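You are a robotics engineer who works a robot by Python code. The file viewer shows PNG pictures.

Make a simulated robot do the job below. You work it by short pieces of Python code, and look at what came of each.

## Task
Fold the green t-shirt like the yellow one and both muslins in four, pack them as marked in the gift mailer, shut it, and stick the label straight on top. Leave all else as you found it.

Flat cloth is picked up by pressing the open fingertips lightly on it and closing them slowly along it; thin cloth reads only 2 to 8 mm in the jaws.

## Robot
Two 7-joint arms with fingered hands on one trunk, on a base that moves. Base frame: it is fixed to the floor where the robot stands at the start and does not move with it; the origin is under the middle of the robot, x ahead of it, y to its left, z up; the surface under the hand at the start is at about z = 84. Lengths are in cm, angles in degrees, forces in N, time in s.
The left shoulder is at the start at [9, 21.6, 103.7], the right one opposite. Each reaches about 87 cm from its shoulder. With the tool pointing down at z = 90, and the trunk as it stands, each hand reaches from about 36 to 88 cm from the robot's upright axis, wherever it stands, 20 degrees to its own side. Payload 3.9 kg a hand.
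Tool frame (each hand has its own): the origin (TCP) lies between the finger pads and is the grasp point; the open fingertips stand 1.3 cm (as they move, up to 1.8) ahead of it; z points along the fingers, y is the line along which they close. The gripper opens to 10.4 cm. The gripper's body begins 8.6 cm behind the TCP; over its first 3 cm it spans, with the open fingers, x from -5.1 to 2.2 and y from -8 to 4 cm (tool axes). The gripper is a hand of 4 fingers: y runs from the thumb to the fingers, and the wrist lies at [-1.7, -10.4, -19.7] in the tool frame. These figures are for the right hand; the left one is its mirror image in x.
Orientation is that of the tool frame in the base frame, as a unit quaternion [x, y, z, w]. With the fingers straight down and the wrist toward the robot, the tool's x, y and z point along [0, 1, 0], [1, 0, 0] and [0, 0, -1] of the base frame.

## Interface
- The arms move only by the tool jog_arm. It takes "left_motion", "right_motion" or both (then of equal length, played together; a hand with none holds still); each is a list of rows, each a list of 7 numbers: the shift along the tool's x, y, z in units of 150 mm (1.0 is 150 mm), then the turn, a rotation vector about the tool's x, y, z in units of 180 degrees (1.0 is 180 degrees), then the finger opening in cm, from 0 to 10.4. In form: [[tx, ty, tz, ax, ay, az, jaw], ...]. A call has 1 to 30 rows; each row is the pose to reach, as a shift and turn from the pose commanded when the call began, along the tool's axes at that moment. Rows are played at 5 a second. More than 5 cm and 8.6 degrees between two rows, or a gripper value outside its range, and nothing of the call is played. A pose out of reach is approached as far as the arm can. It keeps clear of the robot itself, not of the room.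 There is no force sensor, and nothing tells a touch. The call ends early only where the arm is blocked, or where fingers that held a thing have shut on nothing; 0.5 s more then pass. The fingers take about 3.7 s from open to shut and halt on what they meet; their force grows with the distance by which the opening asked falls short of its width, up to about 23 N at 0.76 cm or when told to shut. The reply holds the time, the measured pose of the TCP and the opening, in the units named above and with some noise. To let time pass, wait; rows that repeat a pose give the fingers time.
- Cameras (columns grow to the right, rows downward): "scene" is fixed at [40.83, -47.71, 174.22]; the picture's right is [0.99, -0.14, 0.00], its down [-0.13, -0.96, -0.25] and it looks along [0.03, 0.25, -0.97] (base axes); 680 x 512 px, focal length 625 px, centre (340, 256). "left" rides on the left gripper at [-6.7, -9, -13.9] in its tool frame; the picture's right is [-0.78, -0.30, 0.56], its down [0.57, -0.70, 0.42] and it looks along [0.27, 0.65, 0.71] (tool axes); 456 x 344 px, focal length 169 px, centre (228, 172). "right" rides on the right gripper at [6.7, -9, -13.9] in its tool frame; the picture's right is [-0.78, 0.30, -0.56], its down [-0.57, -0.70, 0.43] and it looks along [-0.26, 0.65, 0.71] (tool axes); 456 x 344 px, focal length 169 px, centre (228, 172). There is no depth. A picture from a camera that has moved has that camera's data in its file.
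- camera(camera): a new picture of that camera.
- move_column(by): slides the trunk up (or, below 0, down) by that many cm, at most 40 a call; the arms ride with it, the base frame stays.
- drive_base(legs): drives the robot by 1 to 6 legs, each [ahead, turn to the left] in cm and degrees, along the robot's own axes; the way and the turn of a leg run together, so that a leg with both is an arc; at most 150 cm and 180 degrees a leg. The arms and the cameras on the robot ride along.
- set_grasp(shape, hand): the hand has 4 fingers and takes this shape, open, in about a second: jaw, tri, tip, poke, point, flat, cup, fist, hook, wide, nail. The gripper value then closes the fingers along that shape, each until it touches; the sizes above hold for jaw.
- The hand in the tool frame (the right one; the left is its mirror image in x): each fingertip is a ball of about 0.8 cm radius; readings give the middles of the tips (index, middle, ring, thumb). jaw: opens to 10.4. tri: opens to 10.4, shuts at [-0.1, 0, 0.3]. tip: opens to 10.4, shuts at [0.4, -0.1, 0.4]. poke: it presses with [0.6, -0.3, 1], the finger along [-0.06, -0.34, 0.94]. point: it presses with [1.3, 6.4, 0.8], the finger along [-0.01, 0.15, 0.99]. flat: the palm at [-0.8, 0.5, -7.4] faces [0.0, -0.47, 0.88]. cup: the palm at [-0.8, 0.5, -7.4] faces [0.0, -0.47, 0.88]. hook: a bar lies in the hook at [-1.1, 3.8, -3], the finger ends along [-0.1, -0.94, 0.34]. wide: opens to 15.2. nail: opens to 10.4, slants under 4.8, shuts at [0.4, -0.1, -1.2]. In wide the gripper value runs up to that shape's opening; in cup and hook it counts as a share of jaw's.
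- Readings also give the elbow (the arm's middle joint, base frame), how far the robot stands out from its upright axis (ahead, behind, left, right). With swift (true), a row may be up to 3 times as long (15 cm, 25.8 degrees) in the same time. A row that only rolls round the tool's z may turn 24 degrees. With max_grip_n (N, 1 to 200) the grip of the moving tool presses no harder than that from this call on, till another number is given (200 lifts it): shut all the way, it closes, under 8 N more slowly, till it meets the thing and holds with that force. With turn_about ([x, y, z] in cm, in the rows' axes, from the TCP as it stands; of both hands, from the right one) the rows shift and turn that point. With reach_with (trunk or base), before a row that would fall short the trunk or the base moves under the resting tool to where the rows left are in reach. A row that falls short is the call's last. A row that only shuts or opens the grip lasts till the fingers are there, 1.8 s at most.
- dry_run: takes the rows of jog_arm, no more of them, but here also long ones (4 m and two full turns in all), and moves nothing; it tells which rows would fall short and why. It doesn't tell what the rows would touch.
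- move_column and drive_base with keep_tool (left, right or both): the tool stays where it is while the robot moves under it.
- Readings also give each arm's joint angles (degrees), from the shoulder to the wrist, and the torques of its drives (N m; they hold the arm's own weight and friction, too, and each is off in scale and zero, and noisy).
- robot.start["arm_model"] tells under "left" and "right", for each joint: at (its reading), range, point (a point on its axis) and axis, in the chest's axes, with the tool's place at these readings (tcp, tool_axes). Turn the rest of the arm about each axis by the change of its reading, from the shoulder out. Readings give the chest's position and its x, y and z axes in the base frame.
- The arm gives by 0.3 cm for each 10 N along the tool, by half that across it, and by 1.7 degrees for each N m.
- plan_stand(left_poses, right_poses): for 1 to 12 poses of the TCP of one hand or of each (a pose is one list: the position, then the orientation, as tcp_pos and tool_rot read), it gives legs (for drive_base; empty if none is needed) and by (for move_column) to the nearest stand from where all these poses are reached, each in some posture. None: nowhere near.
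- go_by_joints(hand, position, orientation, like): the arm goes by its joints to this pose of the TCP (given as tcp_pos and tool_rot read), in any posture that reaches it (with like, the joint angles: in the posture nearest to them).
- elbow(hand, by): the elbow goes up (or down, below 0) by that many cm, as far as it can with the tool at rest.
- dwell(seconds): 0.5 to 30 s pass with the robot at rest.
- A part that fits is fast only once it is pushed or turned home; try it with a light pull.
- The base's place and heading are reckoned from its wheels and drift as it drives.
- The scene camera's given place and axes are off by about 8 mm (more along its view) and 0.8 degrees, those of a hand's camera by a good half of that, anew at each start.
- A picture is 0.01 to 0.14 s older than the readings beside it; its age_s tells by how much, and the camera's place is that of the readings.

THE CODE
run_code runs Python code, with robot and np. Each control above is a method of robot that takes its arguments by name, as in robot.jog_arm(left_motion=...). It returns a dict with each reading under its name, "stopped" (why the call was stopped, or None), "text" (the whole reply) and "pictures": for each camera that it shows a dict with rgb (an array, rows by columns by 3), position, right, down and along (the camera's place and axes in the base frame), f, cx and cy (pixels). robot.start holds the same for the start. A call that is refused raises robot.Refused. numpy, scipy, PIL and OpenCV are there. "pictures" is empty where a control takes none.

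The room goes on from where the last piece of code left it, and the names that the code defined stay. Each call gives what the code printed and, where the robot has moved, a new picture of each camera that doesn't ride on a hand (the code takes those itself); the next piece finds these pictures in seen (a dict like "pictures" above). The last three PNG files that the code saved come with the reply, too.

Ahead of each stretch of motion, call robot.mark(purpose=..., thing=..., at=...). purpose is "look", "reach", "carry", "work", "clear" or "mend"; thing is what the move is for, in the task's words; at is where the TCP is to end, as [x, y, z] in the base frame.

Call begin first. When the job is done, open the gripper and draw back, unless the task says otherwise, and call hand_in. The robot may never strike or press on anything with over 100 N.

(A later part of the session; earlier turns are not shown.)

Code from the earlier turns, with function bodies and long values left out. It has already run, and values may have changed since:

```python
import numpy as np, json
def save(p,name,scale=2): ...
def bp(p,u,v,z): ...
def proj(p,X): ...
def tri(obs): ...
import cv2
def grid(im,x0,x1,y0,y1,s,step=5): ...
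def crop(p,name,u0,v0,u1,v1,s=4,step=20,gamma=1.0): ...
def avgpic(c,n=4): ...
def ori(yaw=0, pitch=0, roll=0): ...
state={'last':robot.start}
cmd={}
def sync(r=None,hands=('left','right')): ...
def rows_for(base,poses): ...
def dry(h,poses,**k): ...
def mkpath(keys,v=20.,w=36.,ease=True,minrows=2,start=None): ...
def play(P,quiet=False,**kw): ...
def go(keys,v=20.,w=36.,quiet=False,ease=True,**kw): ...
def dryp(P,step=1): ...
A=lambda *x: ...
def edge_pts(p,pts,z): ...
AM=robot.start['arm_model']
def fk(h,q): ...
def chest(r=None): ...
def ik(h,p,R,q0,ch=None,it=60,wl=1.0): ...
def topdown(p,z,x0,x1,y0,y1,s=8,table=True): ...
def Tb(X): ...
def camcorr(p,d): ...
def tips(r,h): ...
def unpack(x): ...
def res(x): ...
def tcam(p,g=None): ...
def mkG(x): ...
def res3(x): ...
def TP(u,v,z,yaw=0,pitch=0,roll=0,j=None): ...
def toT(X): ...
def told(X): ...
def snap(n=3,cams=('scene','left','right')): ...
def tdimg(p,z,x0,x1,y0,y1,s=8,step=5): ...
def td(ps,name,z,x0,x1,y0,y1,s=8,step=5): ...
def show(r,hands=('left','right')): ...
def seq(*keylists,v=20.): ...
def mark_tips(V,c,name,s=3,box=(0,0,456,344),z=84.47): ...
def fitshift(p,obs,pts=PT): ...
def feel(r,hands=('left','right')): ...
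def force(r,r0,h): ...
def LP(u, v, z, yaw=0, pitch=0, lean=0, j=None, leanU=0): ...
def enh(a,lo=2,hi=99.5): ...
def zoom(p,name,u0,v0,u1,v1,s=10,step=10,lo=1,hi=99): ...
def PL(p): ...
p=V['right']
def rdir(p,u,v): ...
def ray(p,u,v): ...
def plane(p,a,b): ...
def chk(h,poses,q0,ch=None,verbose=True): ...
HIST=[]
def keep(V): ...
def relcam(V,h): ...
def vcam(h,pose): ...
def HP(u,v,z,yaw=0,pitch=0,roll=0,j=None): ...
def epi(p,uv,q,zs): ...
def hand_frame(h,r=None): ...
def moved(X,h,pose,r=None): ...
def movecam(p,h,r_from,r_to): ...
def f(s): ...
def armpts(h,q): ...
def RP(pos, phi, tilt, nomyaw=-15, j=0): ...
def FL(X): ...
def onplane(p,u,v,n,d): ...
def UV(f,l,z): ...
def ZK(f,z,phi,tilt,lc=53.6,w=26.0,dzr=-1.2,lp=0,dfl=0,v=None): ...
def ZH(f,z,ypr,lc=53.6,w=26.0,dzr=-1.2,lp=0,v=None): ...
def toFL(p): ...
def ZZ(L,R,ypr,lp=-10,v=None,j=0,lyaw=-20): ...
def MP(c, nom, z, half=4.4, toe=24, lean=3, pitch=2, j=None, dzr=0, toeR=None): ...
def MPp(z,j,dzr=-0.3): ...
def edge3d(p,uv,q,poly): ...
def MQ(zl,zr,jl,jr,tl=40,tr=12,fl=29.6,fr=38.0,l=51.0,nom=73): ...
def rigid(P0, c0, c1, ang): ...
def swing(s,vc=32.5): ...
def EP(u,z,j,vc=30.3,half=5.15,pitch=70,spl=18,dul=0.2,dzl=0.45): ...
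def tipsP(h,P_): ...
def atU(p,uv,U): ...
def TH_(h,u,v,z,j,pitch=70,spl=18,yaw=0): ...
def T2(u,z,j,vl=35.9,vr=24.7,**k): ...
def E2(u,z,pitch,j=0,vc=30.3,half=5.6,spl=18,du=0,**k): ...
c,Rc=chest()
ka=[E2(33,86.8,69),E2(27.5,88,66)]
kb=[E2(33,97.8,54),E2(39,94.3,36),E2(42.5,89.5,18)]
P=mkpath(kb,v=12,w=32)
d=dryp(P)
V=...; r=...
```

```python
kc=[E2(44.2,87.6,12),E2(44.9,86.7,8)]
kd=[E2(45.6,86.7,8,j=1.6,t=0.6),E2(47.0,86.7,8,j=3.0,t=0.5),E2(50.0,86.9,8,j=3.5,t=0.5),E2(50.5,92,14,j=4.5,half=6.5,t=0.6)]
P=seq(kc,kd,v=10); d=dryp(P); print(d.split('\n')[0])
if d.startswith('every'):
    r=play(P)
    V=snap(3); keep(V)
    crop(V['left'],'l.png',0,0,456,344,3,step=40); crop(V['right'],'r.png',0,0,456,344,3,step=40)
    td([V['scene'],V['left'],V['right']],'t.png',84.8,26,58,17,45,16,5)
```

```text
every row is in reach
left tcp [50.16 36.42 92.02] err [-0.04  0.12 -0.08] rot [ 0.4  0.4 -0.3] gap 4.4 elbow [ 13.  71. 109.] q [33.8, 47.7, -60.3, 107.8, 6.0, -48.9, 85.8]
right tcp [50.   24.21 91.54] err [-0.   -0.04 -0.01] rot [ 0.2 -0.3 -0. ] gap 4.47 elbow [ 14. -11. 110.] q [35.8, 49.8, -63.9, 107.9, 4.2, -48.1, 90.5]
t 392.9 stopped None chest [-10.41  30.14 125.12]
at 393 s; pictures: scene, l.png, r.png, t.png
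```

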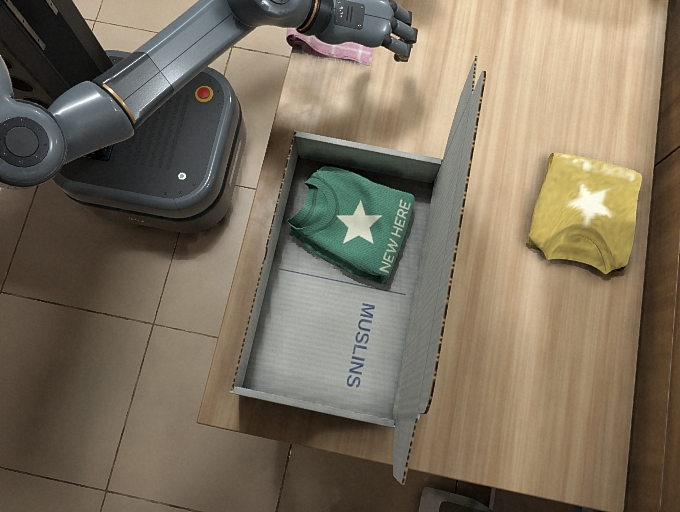

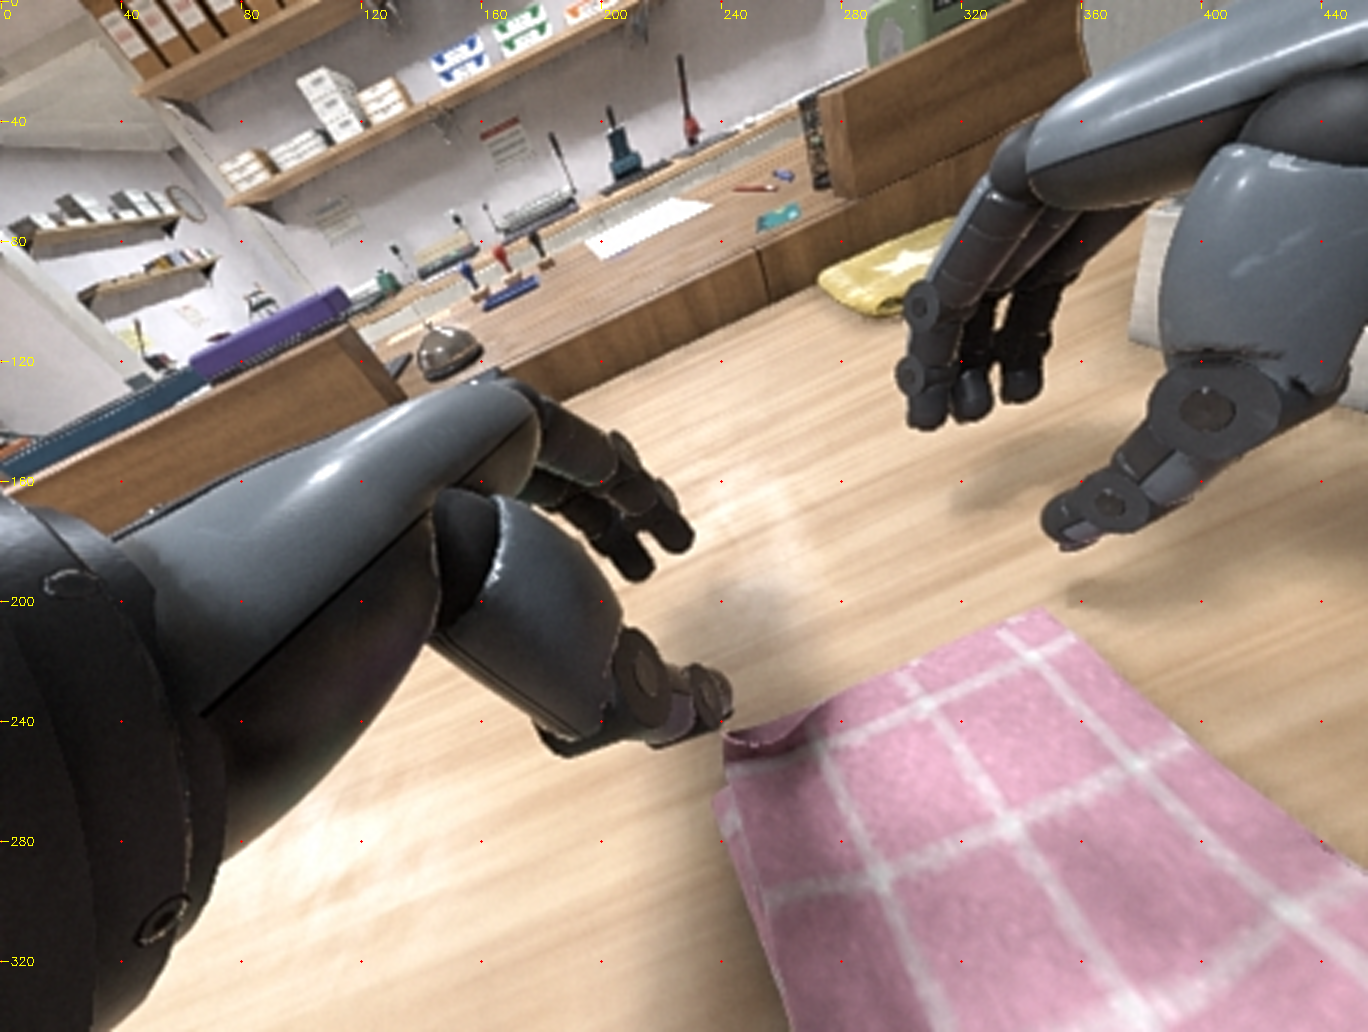

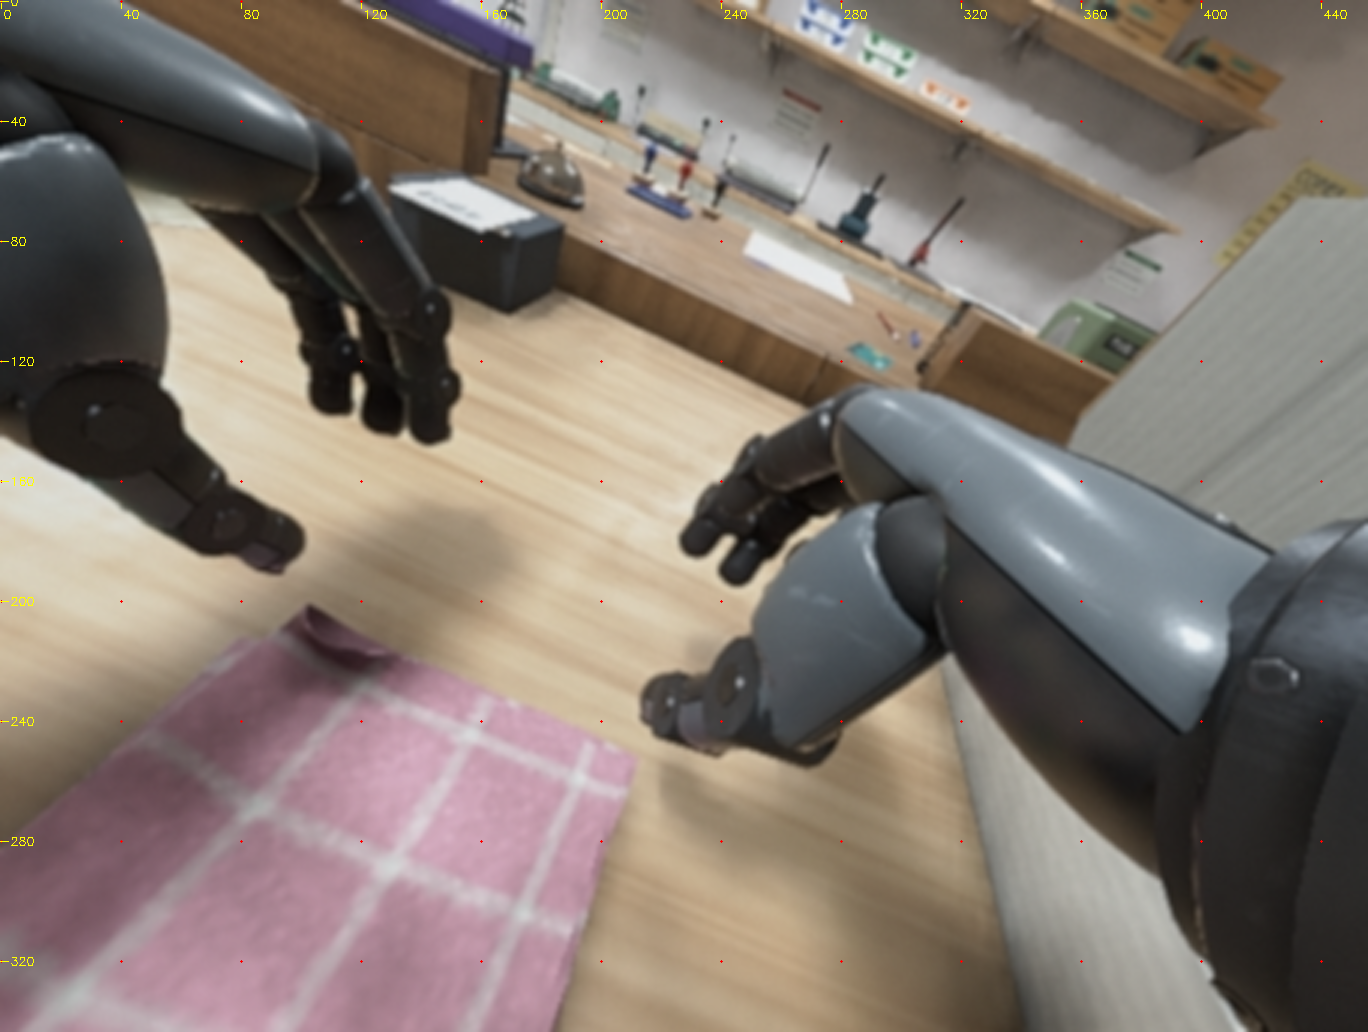

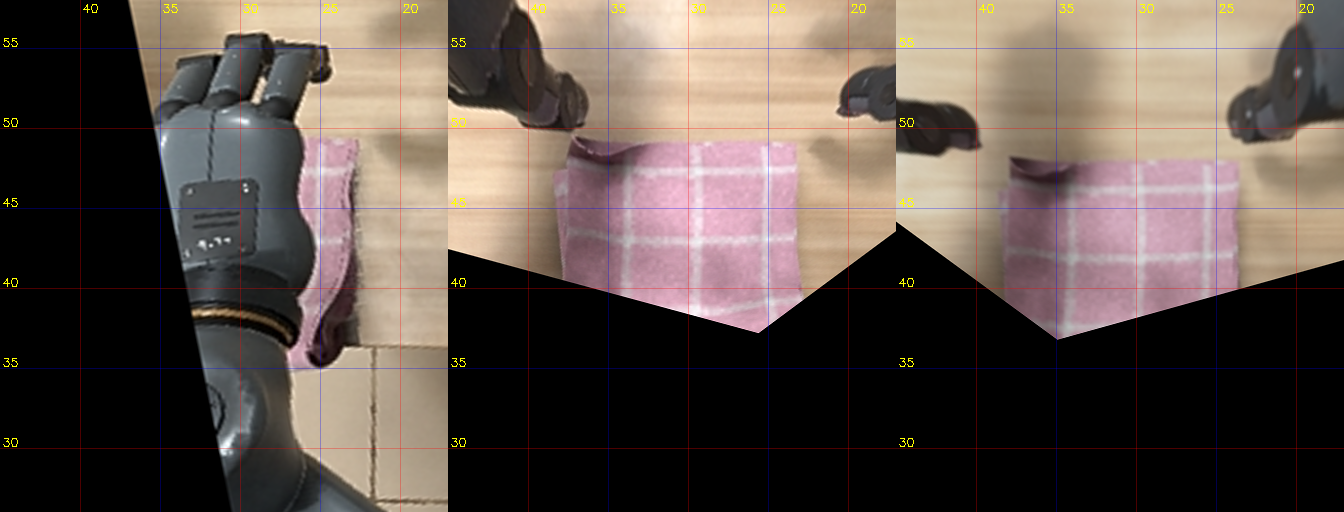

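```python
print(len(HIST))
for i in range(len(HIST)-10,len(HIST)):
    print(i,HIST[i]['right']['state']['time_s'],HIST[i]['right']['position'].round(1),HIST[i]['left']['position'].round(1))
p=[h for h in HIST if abs(h['right']['state']['time_s']-353.0)<0.2][0]['right']
for uv in [(164,88),(125,66),(173,70),(95,59),(33,42),(222,47)]: print(uv,bp(p,*uv,0).round(0))
print('table corner',bp(p,251,43,84.1).round(1))
p=[h for h in HIST if abs(h['right']['state']['time_s']-357.6)<0.2][0]['right']
for uv in [(22,175),(12,148),(80,123),(230,330),(266,285),(50,116)]: print(uv,bp(p,*uv,2).round(0))
print(state['last']['stands out'])
crop(V['left'],'l.png',220,220,300,290,12,step=10)
```

```text
51
41 347.8 [42.9 30.4 99. ] [37.1 31.5 99.7]
42 348.6 [42.9 30.4 99. ] [37.1 31.5 99.7]
43 353.0 [ 35.2  24.2 101.2] [ 40.3  39.8 101.3]
44 354.2 [35.1 24.1 98.8] [40.9 38.3 99.2]
45 357.6 [27.3 36.2 99. ] [45.9 32.4 99.3]
46 362.3 [10.7 27.8 81.1] [11.3 33.1 81.9]
47 365.8 [16.7 27.6 80.9] [17.2 33.1 81.7]
48 376.2 [ 9.1 27.7 94.2] [ 9.7 33.1 95. ]
49 383.9 [ 28.3  27.7 100.8] [ 28.8  33.1 101.4]
50 392.9 [ 37.2  26.8 104.3] [ 37.8  34.  104.7]
Traceback (most recent call last):
  File "code165", line 4, in <module>
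    p=[h for h in HIST if abs(h['right']['state']['time_s']-353.0)<0.2][0]['right']
                              ~^^^^^^^^^
KeyError: 'right'
at 393 s; pictures: none, as the robot has not moved
```

```python
p=HIST[43]['right']
for uv in [(164,88),(125,66),(173,70),(95,59),(33,42),(222,47)]: print(uv,bp(p,*uv,0).round(0))
print('table corner',bp(p,251,43,84.1).round(1))
p=HIST[45]['right']
for uv in [(22,175),(12,148),(80,123),(230,330),(266,285),(50,116)]: print(uv,bp(p,*uv,2).round(0))
print(state['last']['stands out'])
crop(V['left'],'l.png',220,220,300,290,12,step=10)
crop(HIST[48]['left'],'a.png',130,255,200,305,14,step=10)
crop(HIST[41]['left'],'b.png',125,50,195,115,14,step=10)
```

```text
(164, 88) [ -2. 158.   0.]
(125, 66) [-33. 152.   0.]
(173, 70) [ -8. 189.   0.]
(95, 59) [-46. 140.   0.]
(33, 42) [-69. 121.   0.]
(222, 47) [ 10. 321.  -0.]
table corner [36.9 94.9 84.1]
(22, 175) [40. 89.  2.]
(12, 148) [ 45. 102.   2.]
(80, 123) [ 73. 102.   2.]
(230, 330) [ 40. -30.   2.]
(266, 285) [ 70. -44.   2.]
(50, 116) [ 66. 111.   2.]
[67.0, 24.0, 48.0, 48.0]
at 393 s; pictures: l.png, a.png, b.png
```

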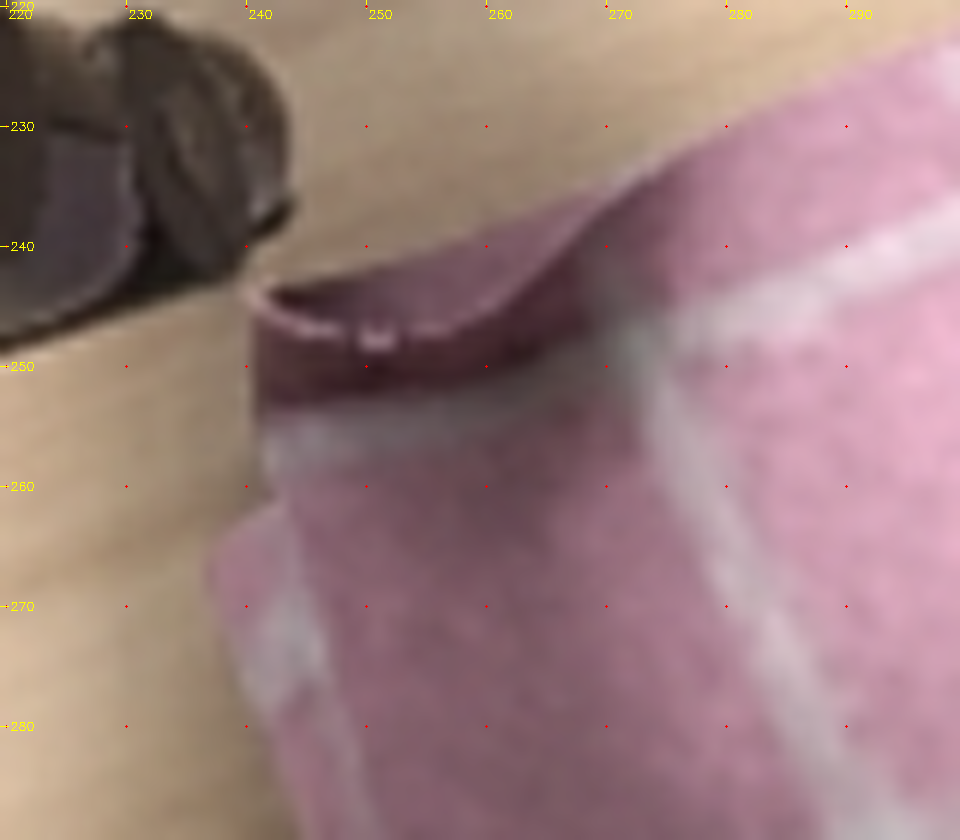

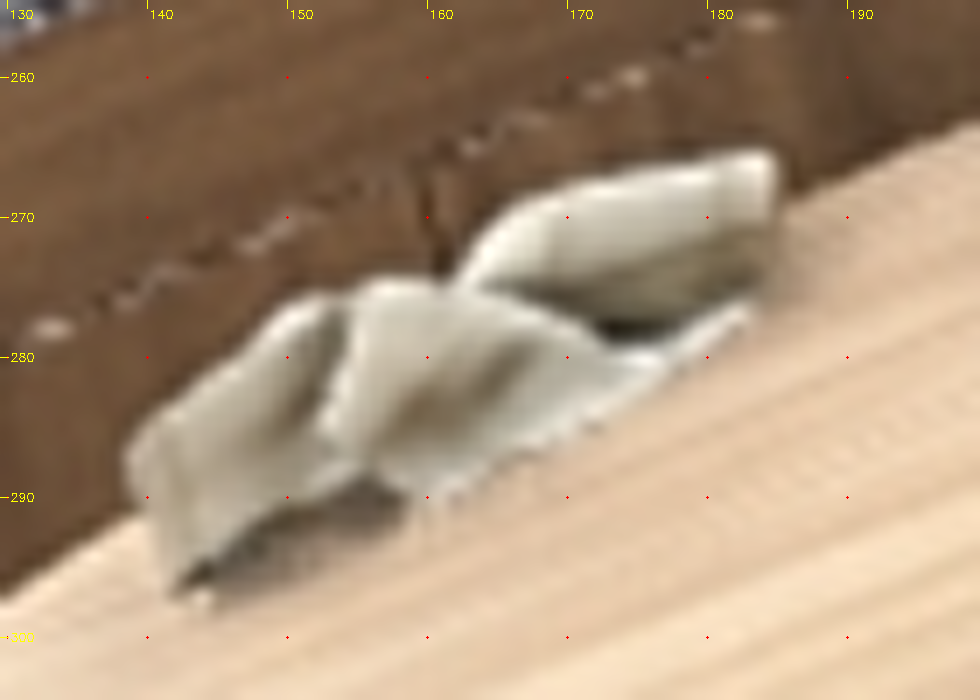

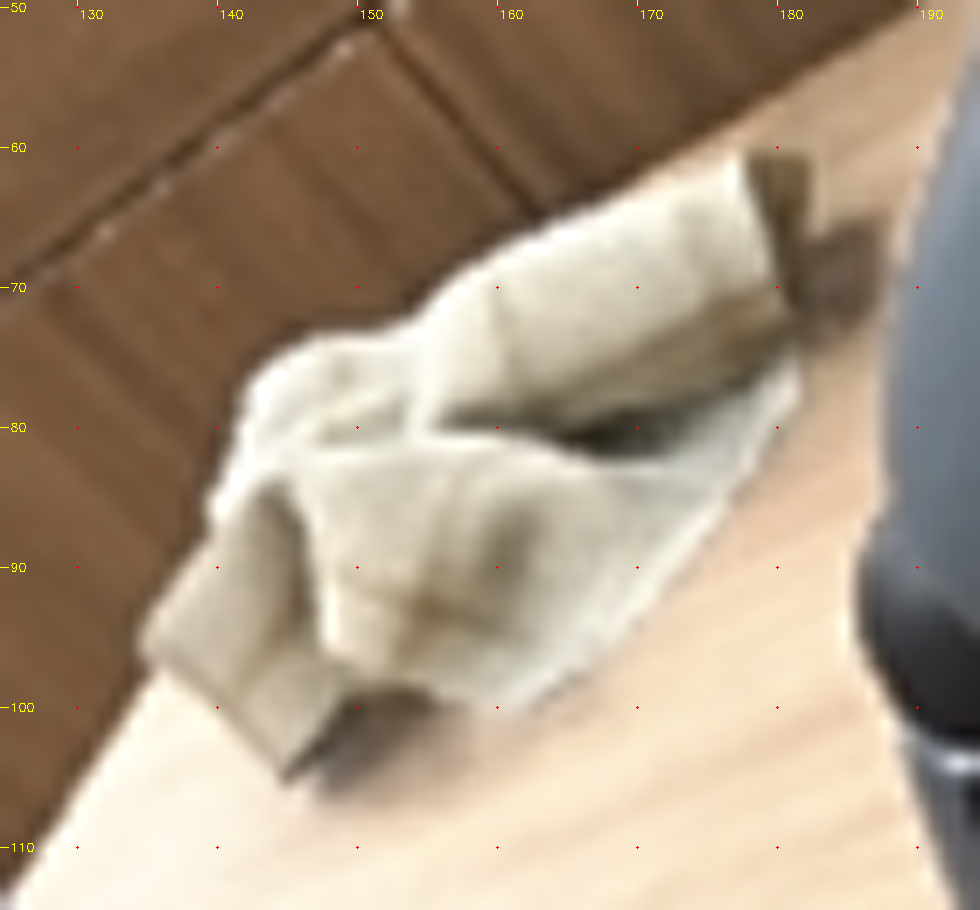

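```python
robot.mark(purpose='reach',thing='beige muslin',at=told([63,72,92]))
r=robot.drive_base(legs=[[5,80],[30,0],[5,-80]]); state['last']=r; jj={h:cmd[h][2] for h in cmd}; sync(r)
for h in cmd: cmd[h]=(cmd[h][0],cmd[h][1],jj[h])
show(r); print(r['robot x, y, heading'])
V=snap(4); keep(V)
crop(V['left'],'l.png',0,0,456,344,3,step=40); crop(V['right'],'r.png',0,0,456,344,3,step=40)
td([V['left'],V['right']],'t.png',85,60,100,45,98,14,5)
```

```text
left tcp [63.43 68.32 92.03] err [0. 0. 0.] rot [0. 0. 0.] gap 4.4 elbow [ 28. 104. 109.] q [33.7, 47.6, -60.1, 107.8, 5.8, -48.9, 85.8]
right tcp [62.67 56.16 91.43] err [0. 0. 0.] rot [0. 0. 0.] gap 4.49 elbow [ 25.  23. 110.] q [36.4, 50.2, -64.7, 107.8, 4.1, -47.9, 91.3]
t 401.9 stopped None chest [  2.62  64.66 125.1 ]
[23.9, 60.35, -21.7]
at 402 s; pictures: scene, l.png, r.png, t.png
```

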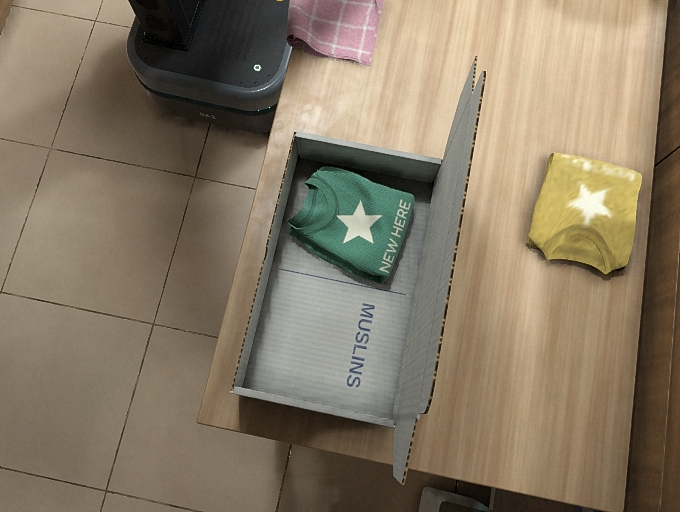

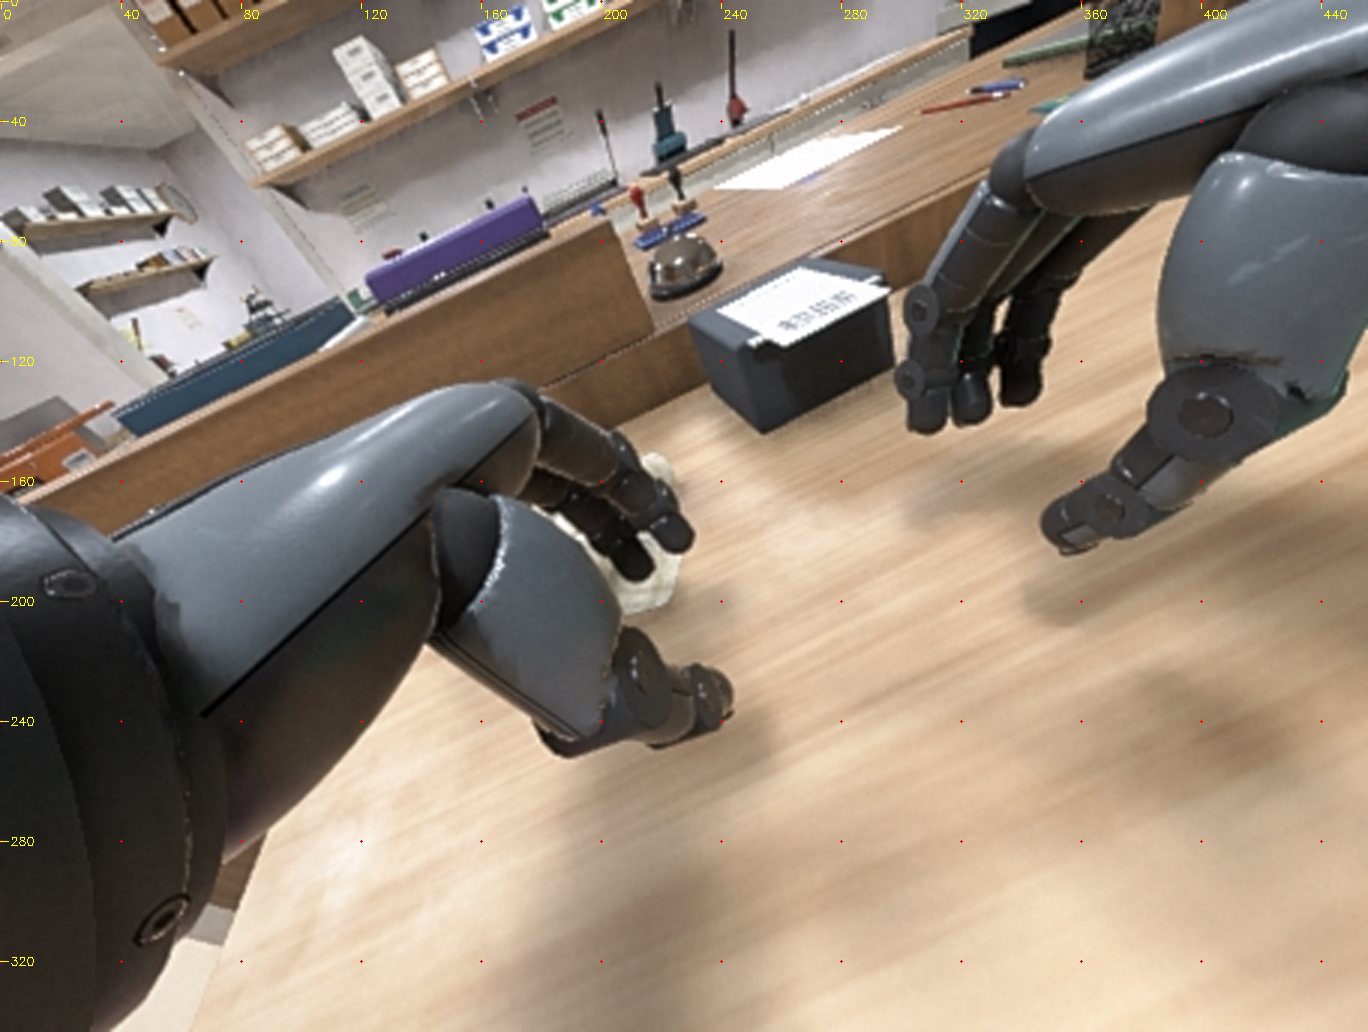

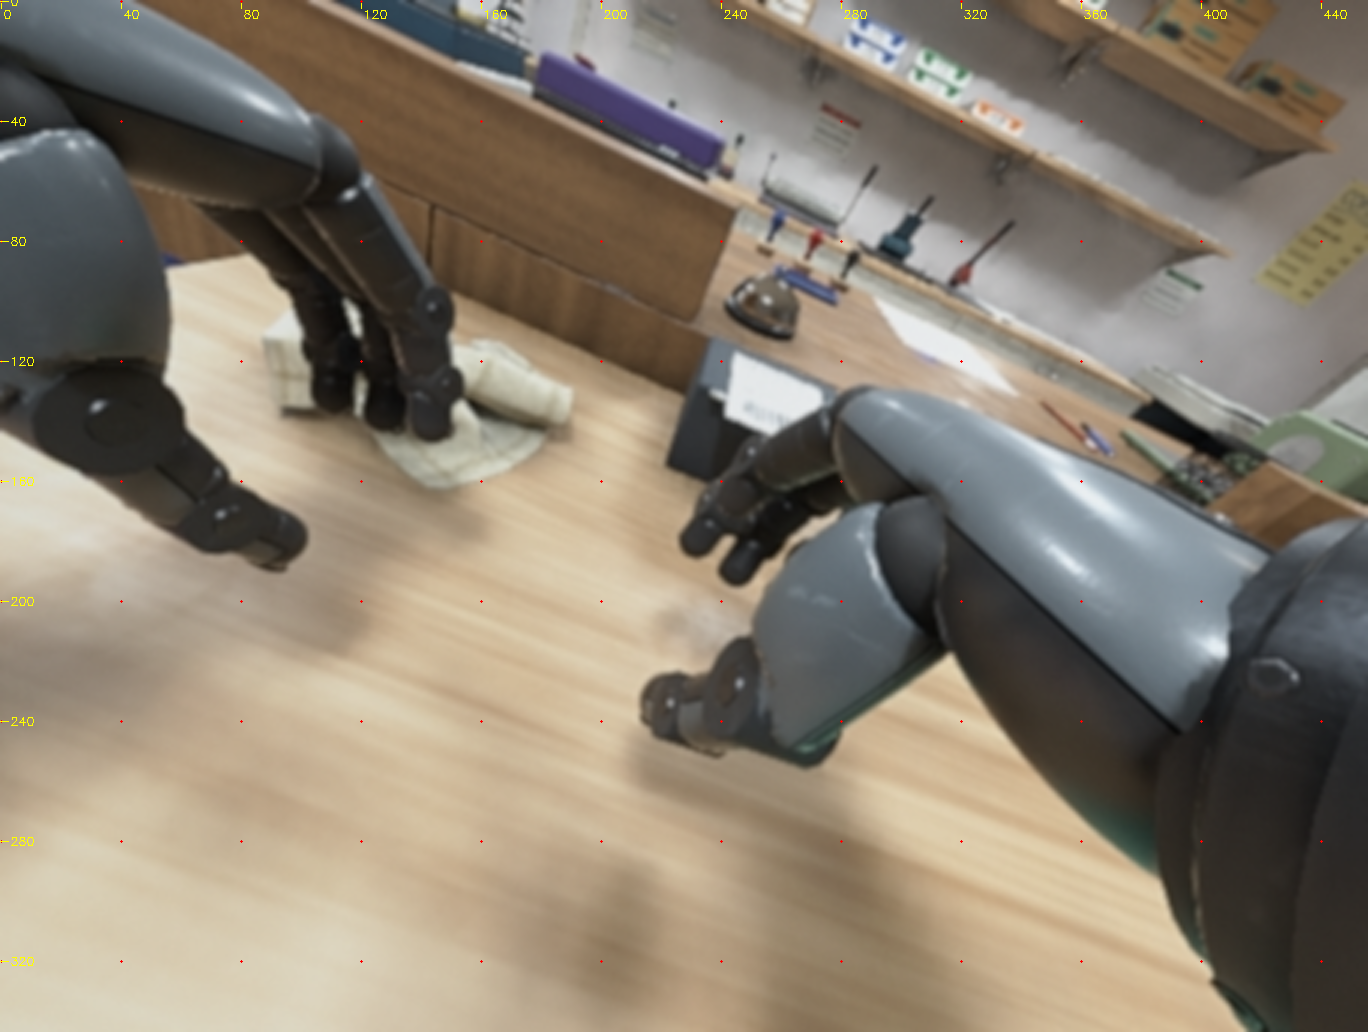

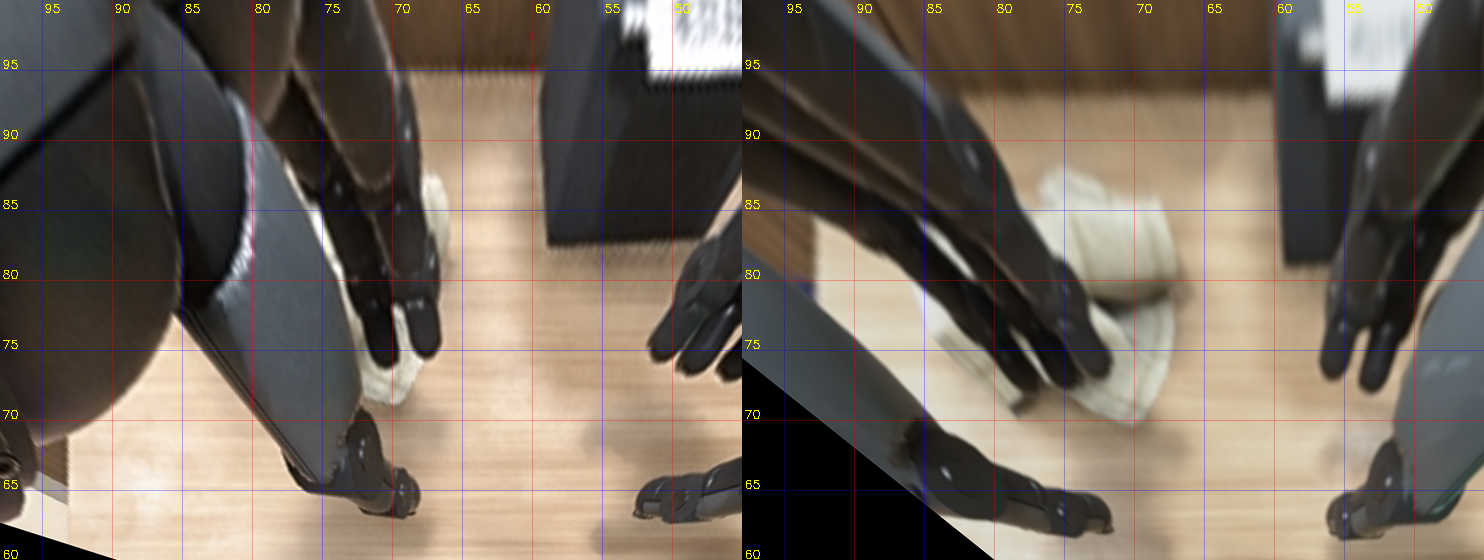

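```python
K=dict(left=HP(76,87,100,-22,4,-4,5),right=HP(75,63,100,22,4,4,5))
for h in K:
    c=vcam(h,K[h]); print(h,c['position'].round(1),[np.round(proj(c,A(*x))).tolist() for x in [(70,70,84.5),(71,83,84.5),(86,67,86),(87,82,86),(79,75,88)]])
P=mkpath([K],v=18); d=dryp(P); print(d.split('\n')[0])
if d.startswith('every'):
    robot.mark(purpose='reach',thing='beige muslin',at=told([72,71,85]))
    r=play(P)
    V=snap(5); keep(V)
    crop(V['left'],'l.png',180,100,420,320,5,step=20); crop(V['right'],'r.png',40,100,280,320,5,step=20)
    td([V['left'],V['right']],'t.png',86,64,94,61,90,24,5)
```

```text
left [ 64.5  85.3 113.6] [[380.0, 178.0], [318.0, 242.0], [298.0, 130.0], [249.0, 181.0], [300.0, 166.0]]
right [ 63.1  64.9 113.7] [[128.0, 225.0], [84.0, 158.0], [212.0, 185.0], [171.0, 132.0], [163.0, 165.0]]
every row is in reach
left tcp [ 75.9   86.9  100.06] err [-0.1  -0.1   0.06] rot [-0.1 -0.3  0.1] gap 4.9 elbow [ 33. 106. 123.] q [62.1, 62.5, -65.3, 83.3, 77.2, -41.4, 17.9]
right tcp [ 74.98  63.   100.11] err [-0.02  0.    0.11] rot [ 0. -0. -0.] gap 4.9 elbow [ 38.  34. 121.] q [72.8, 34.4, -72.9, 76.1, 57.5, -47.3, 42.8]
t 404.2 stopped None chest [  2.58  64.62 125.11]
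at 404 s; pictures: scene, l.png, r.png, t.png
```

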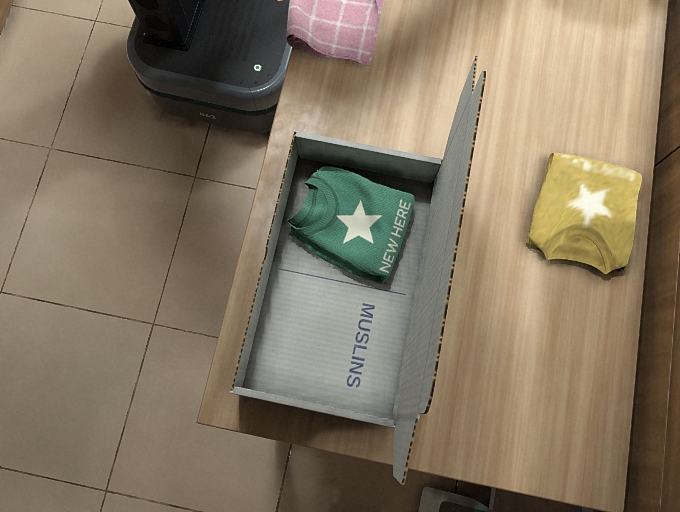

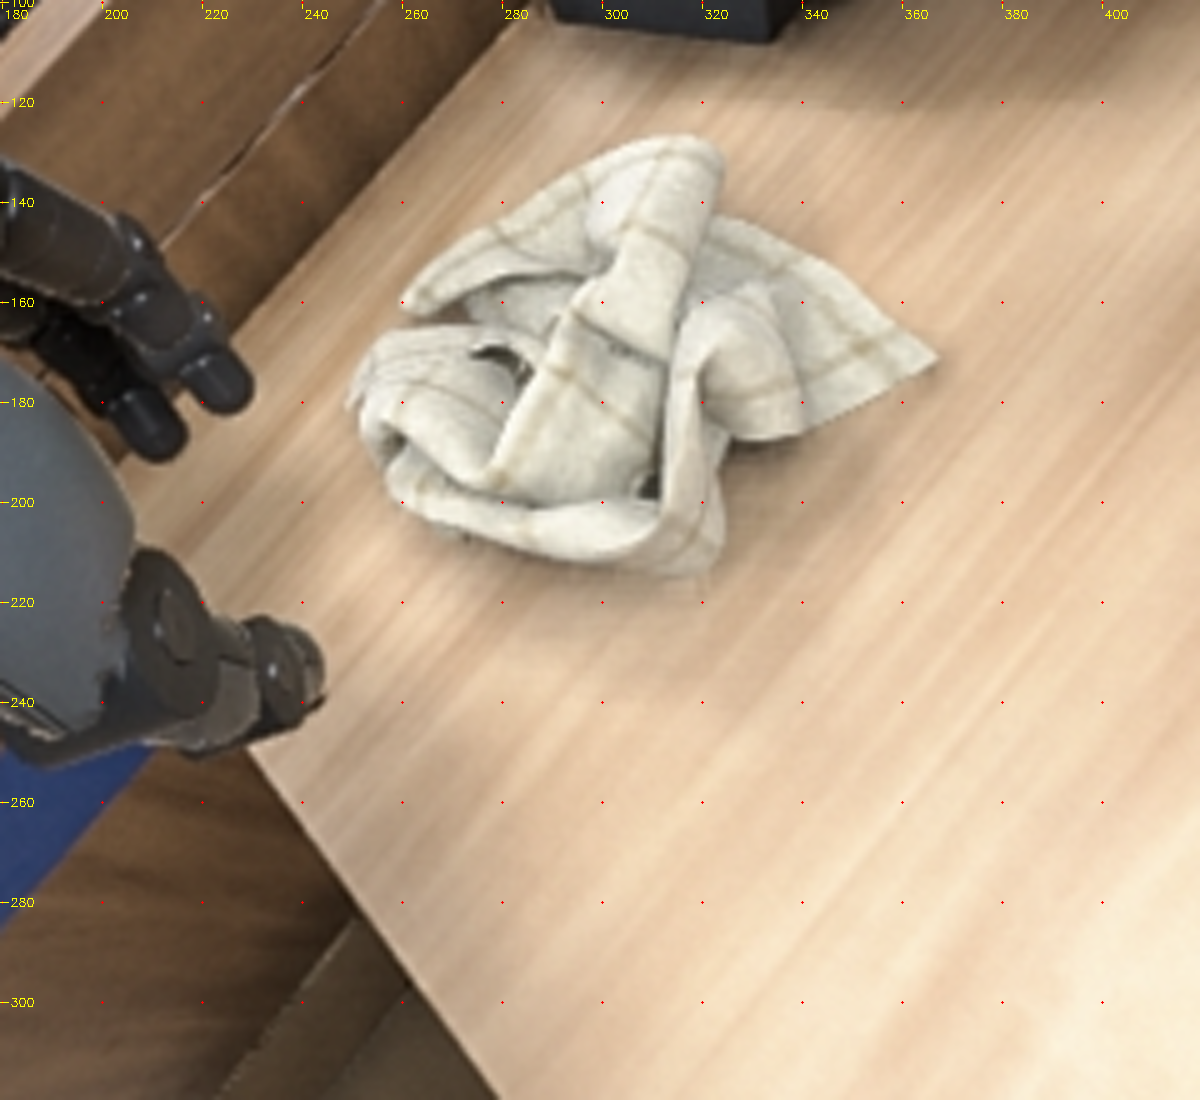

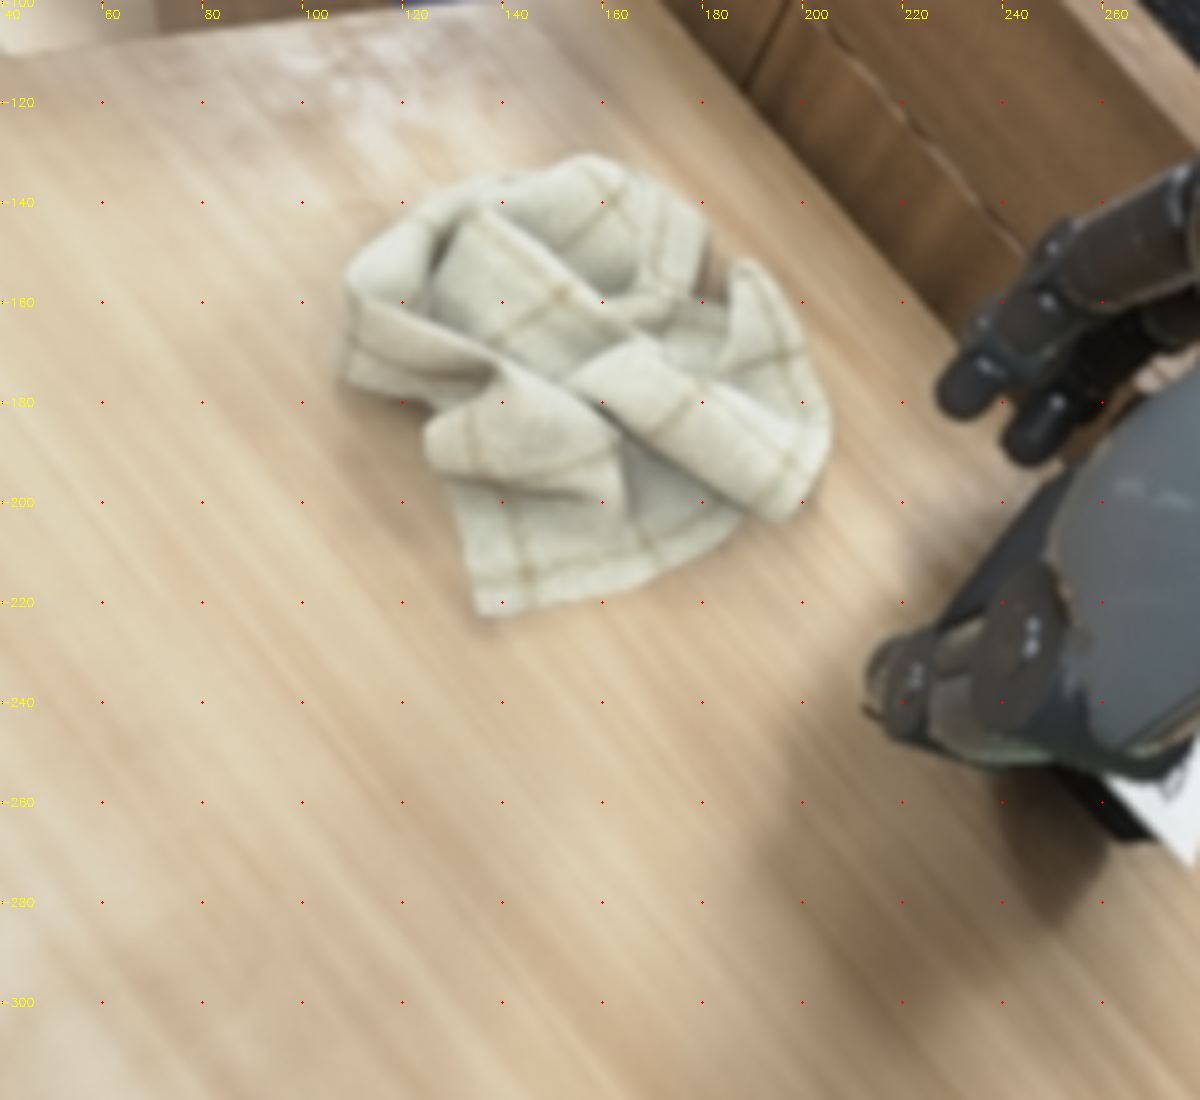

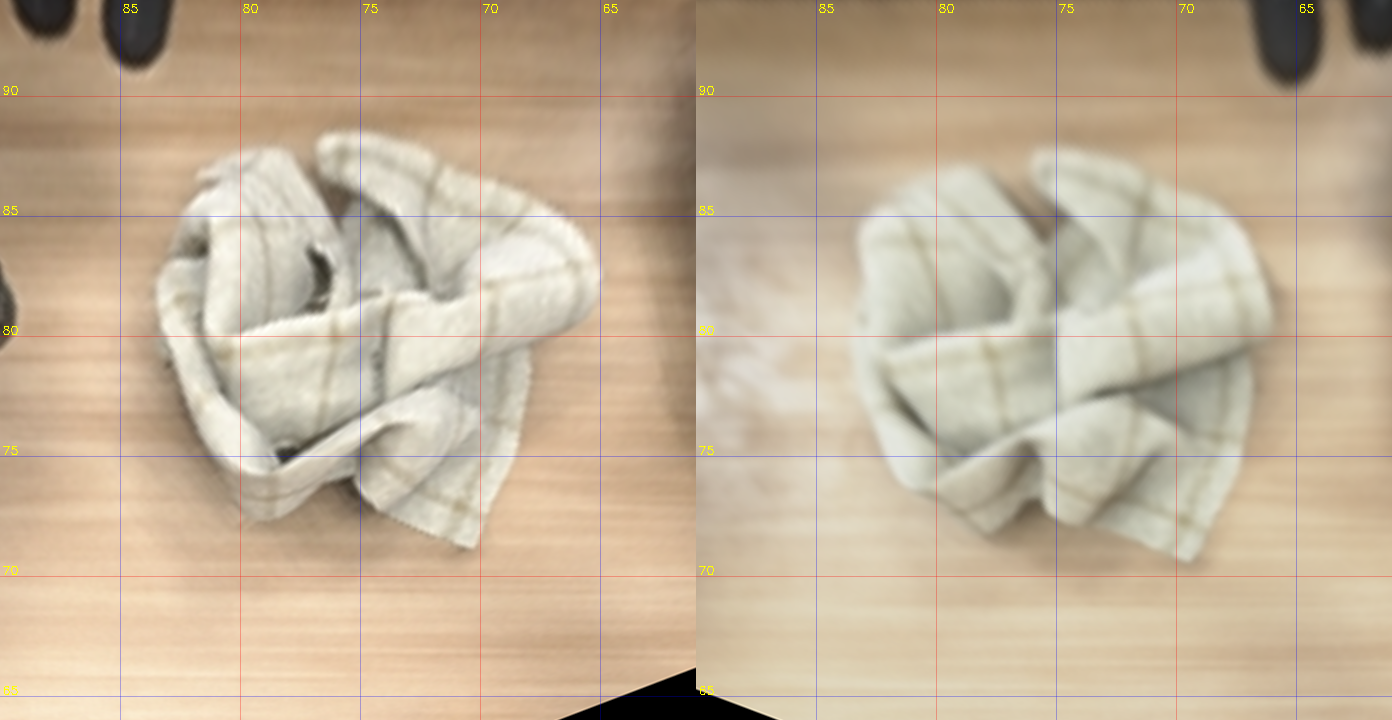

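```python
V=snap(12,('left','right')); keep(V)
def enh(p,name,u0,v0,u1,v1,s=10,lo=90,hi=255,sharp=1.0,step=10):
    a=p['rgb'].astype(np.float32)
    b=cv2.GaussianBlur(a,(0,0),1.2); a=a+sharp*(a-b)
    a=np.clip((a-lo)/(hi-lo),0,1)*255
    crop(a.astype(np.uint8),name,u0,v0,u1,v1,s,step)
enh(V['left'],'l.png',240,118,375,222,10,sharp=0.8); enh(V['right'],'r.png',100,122,215,230,10,hi=235,sharp=2.0)
```

```text
at 404 s; pictures: l.png, r.png
```

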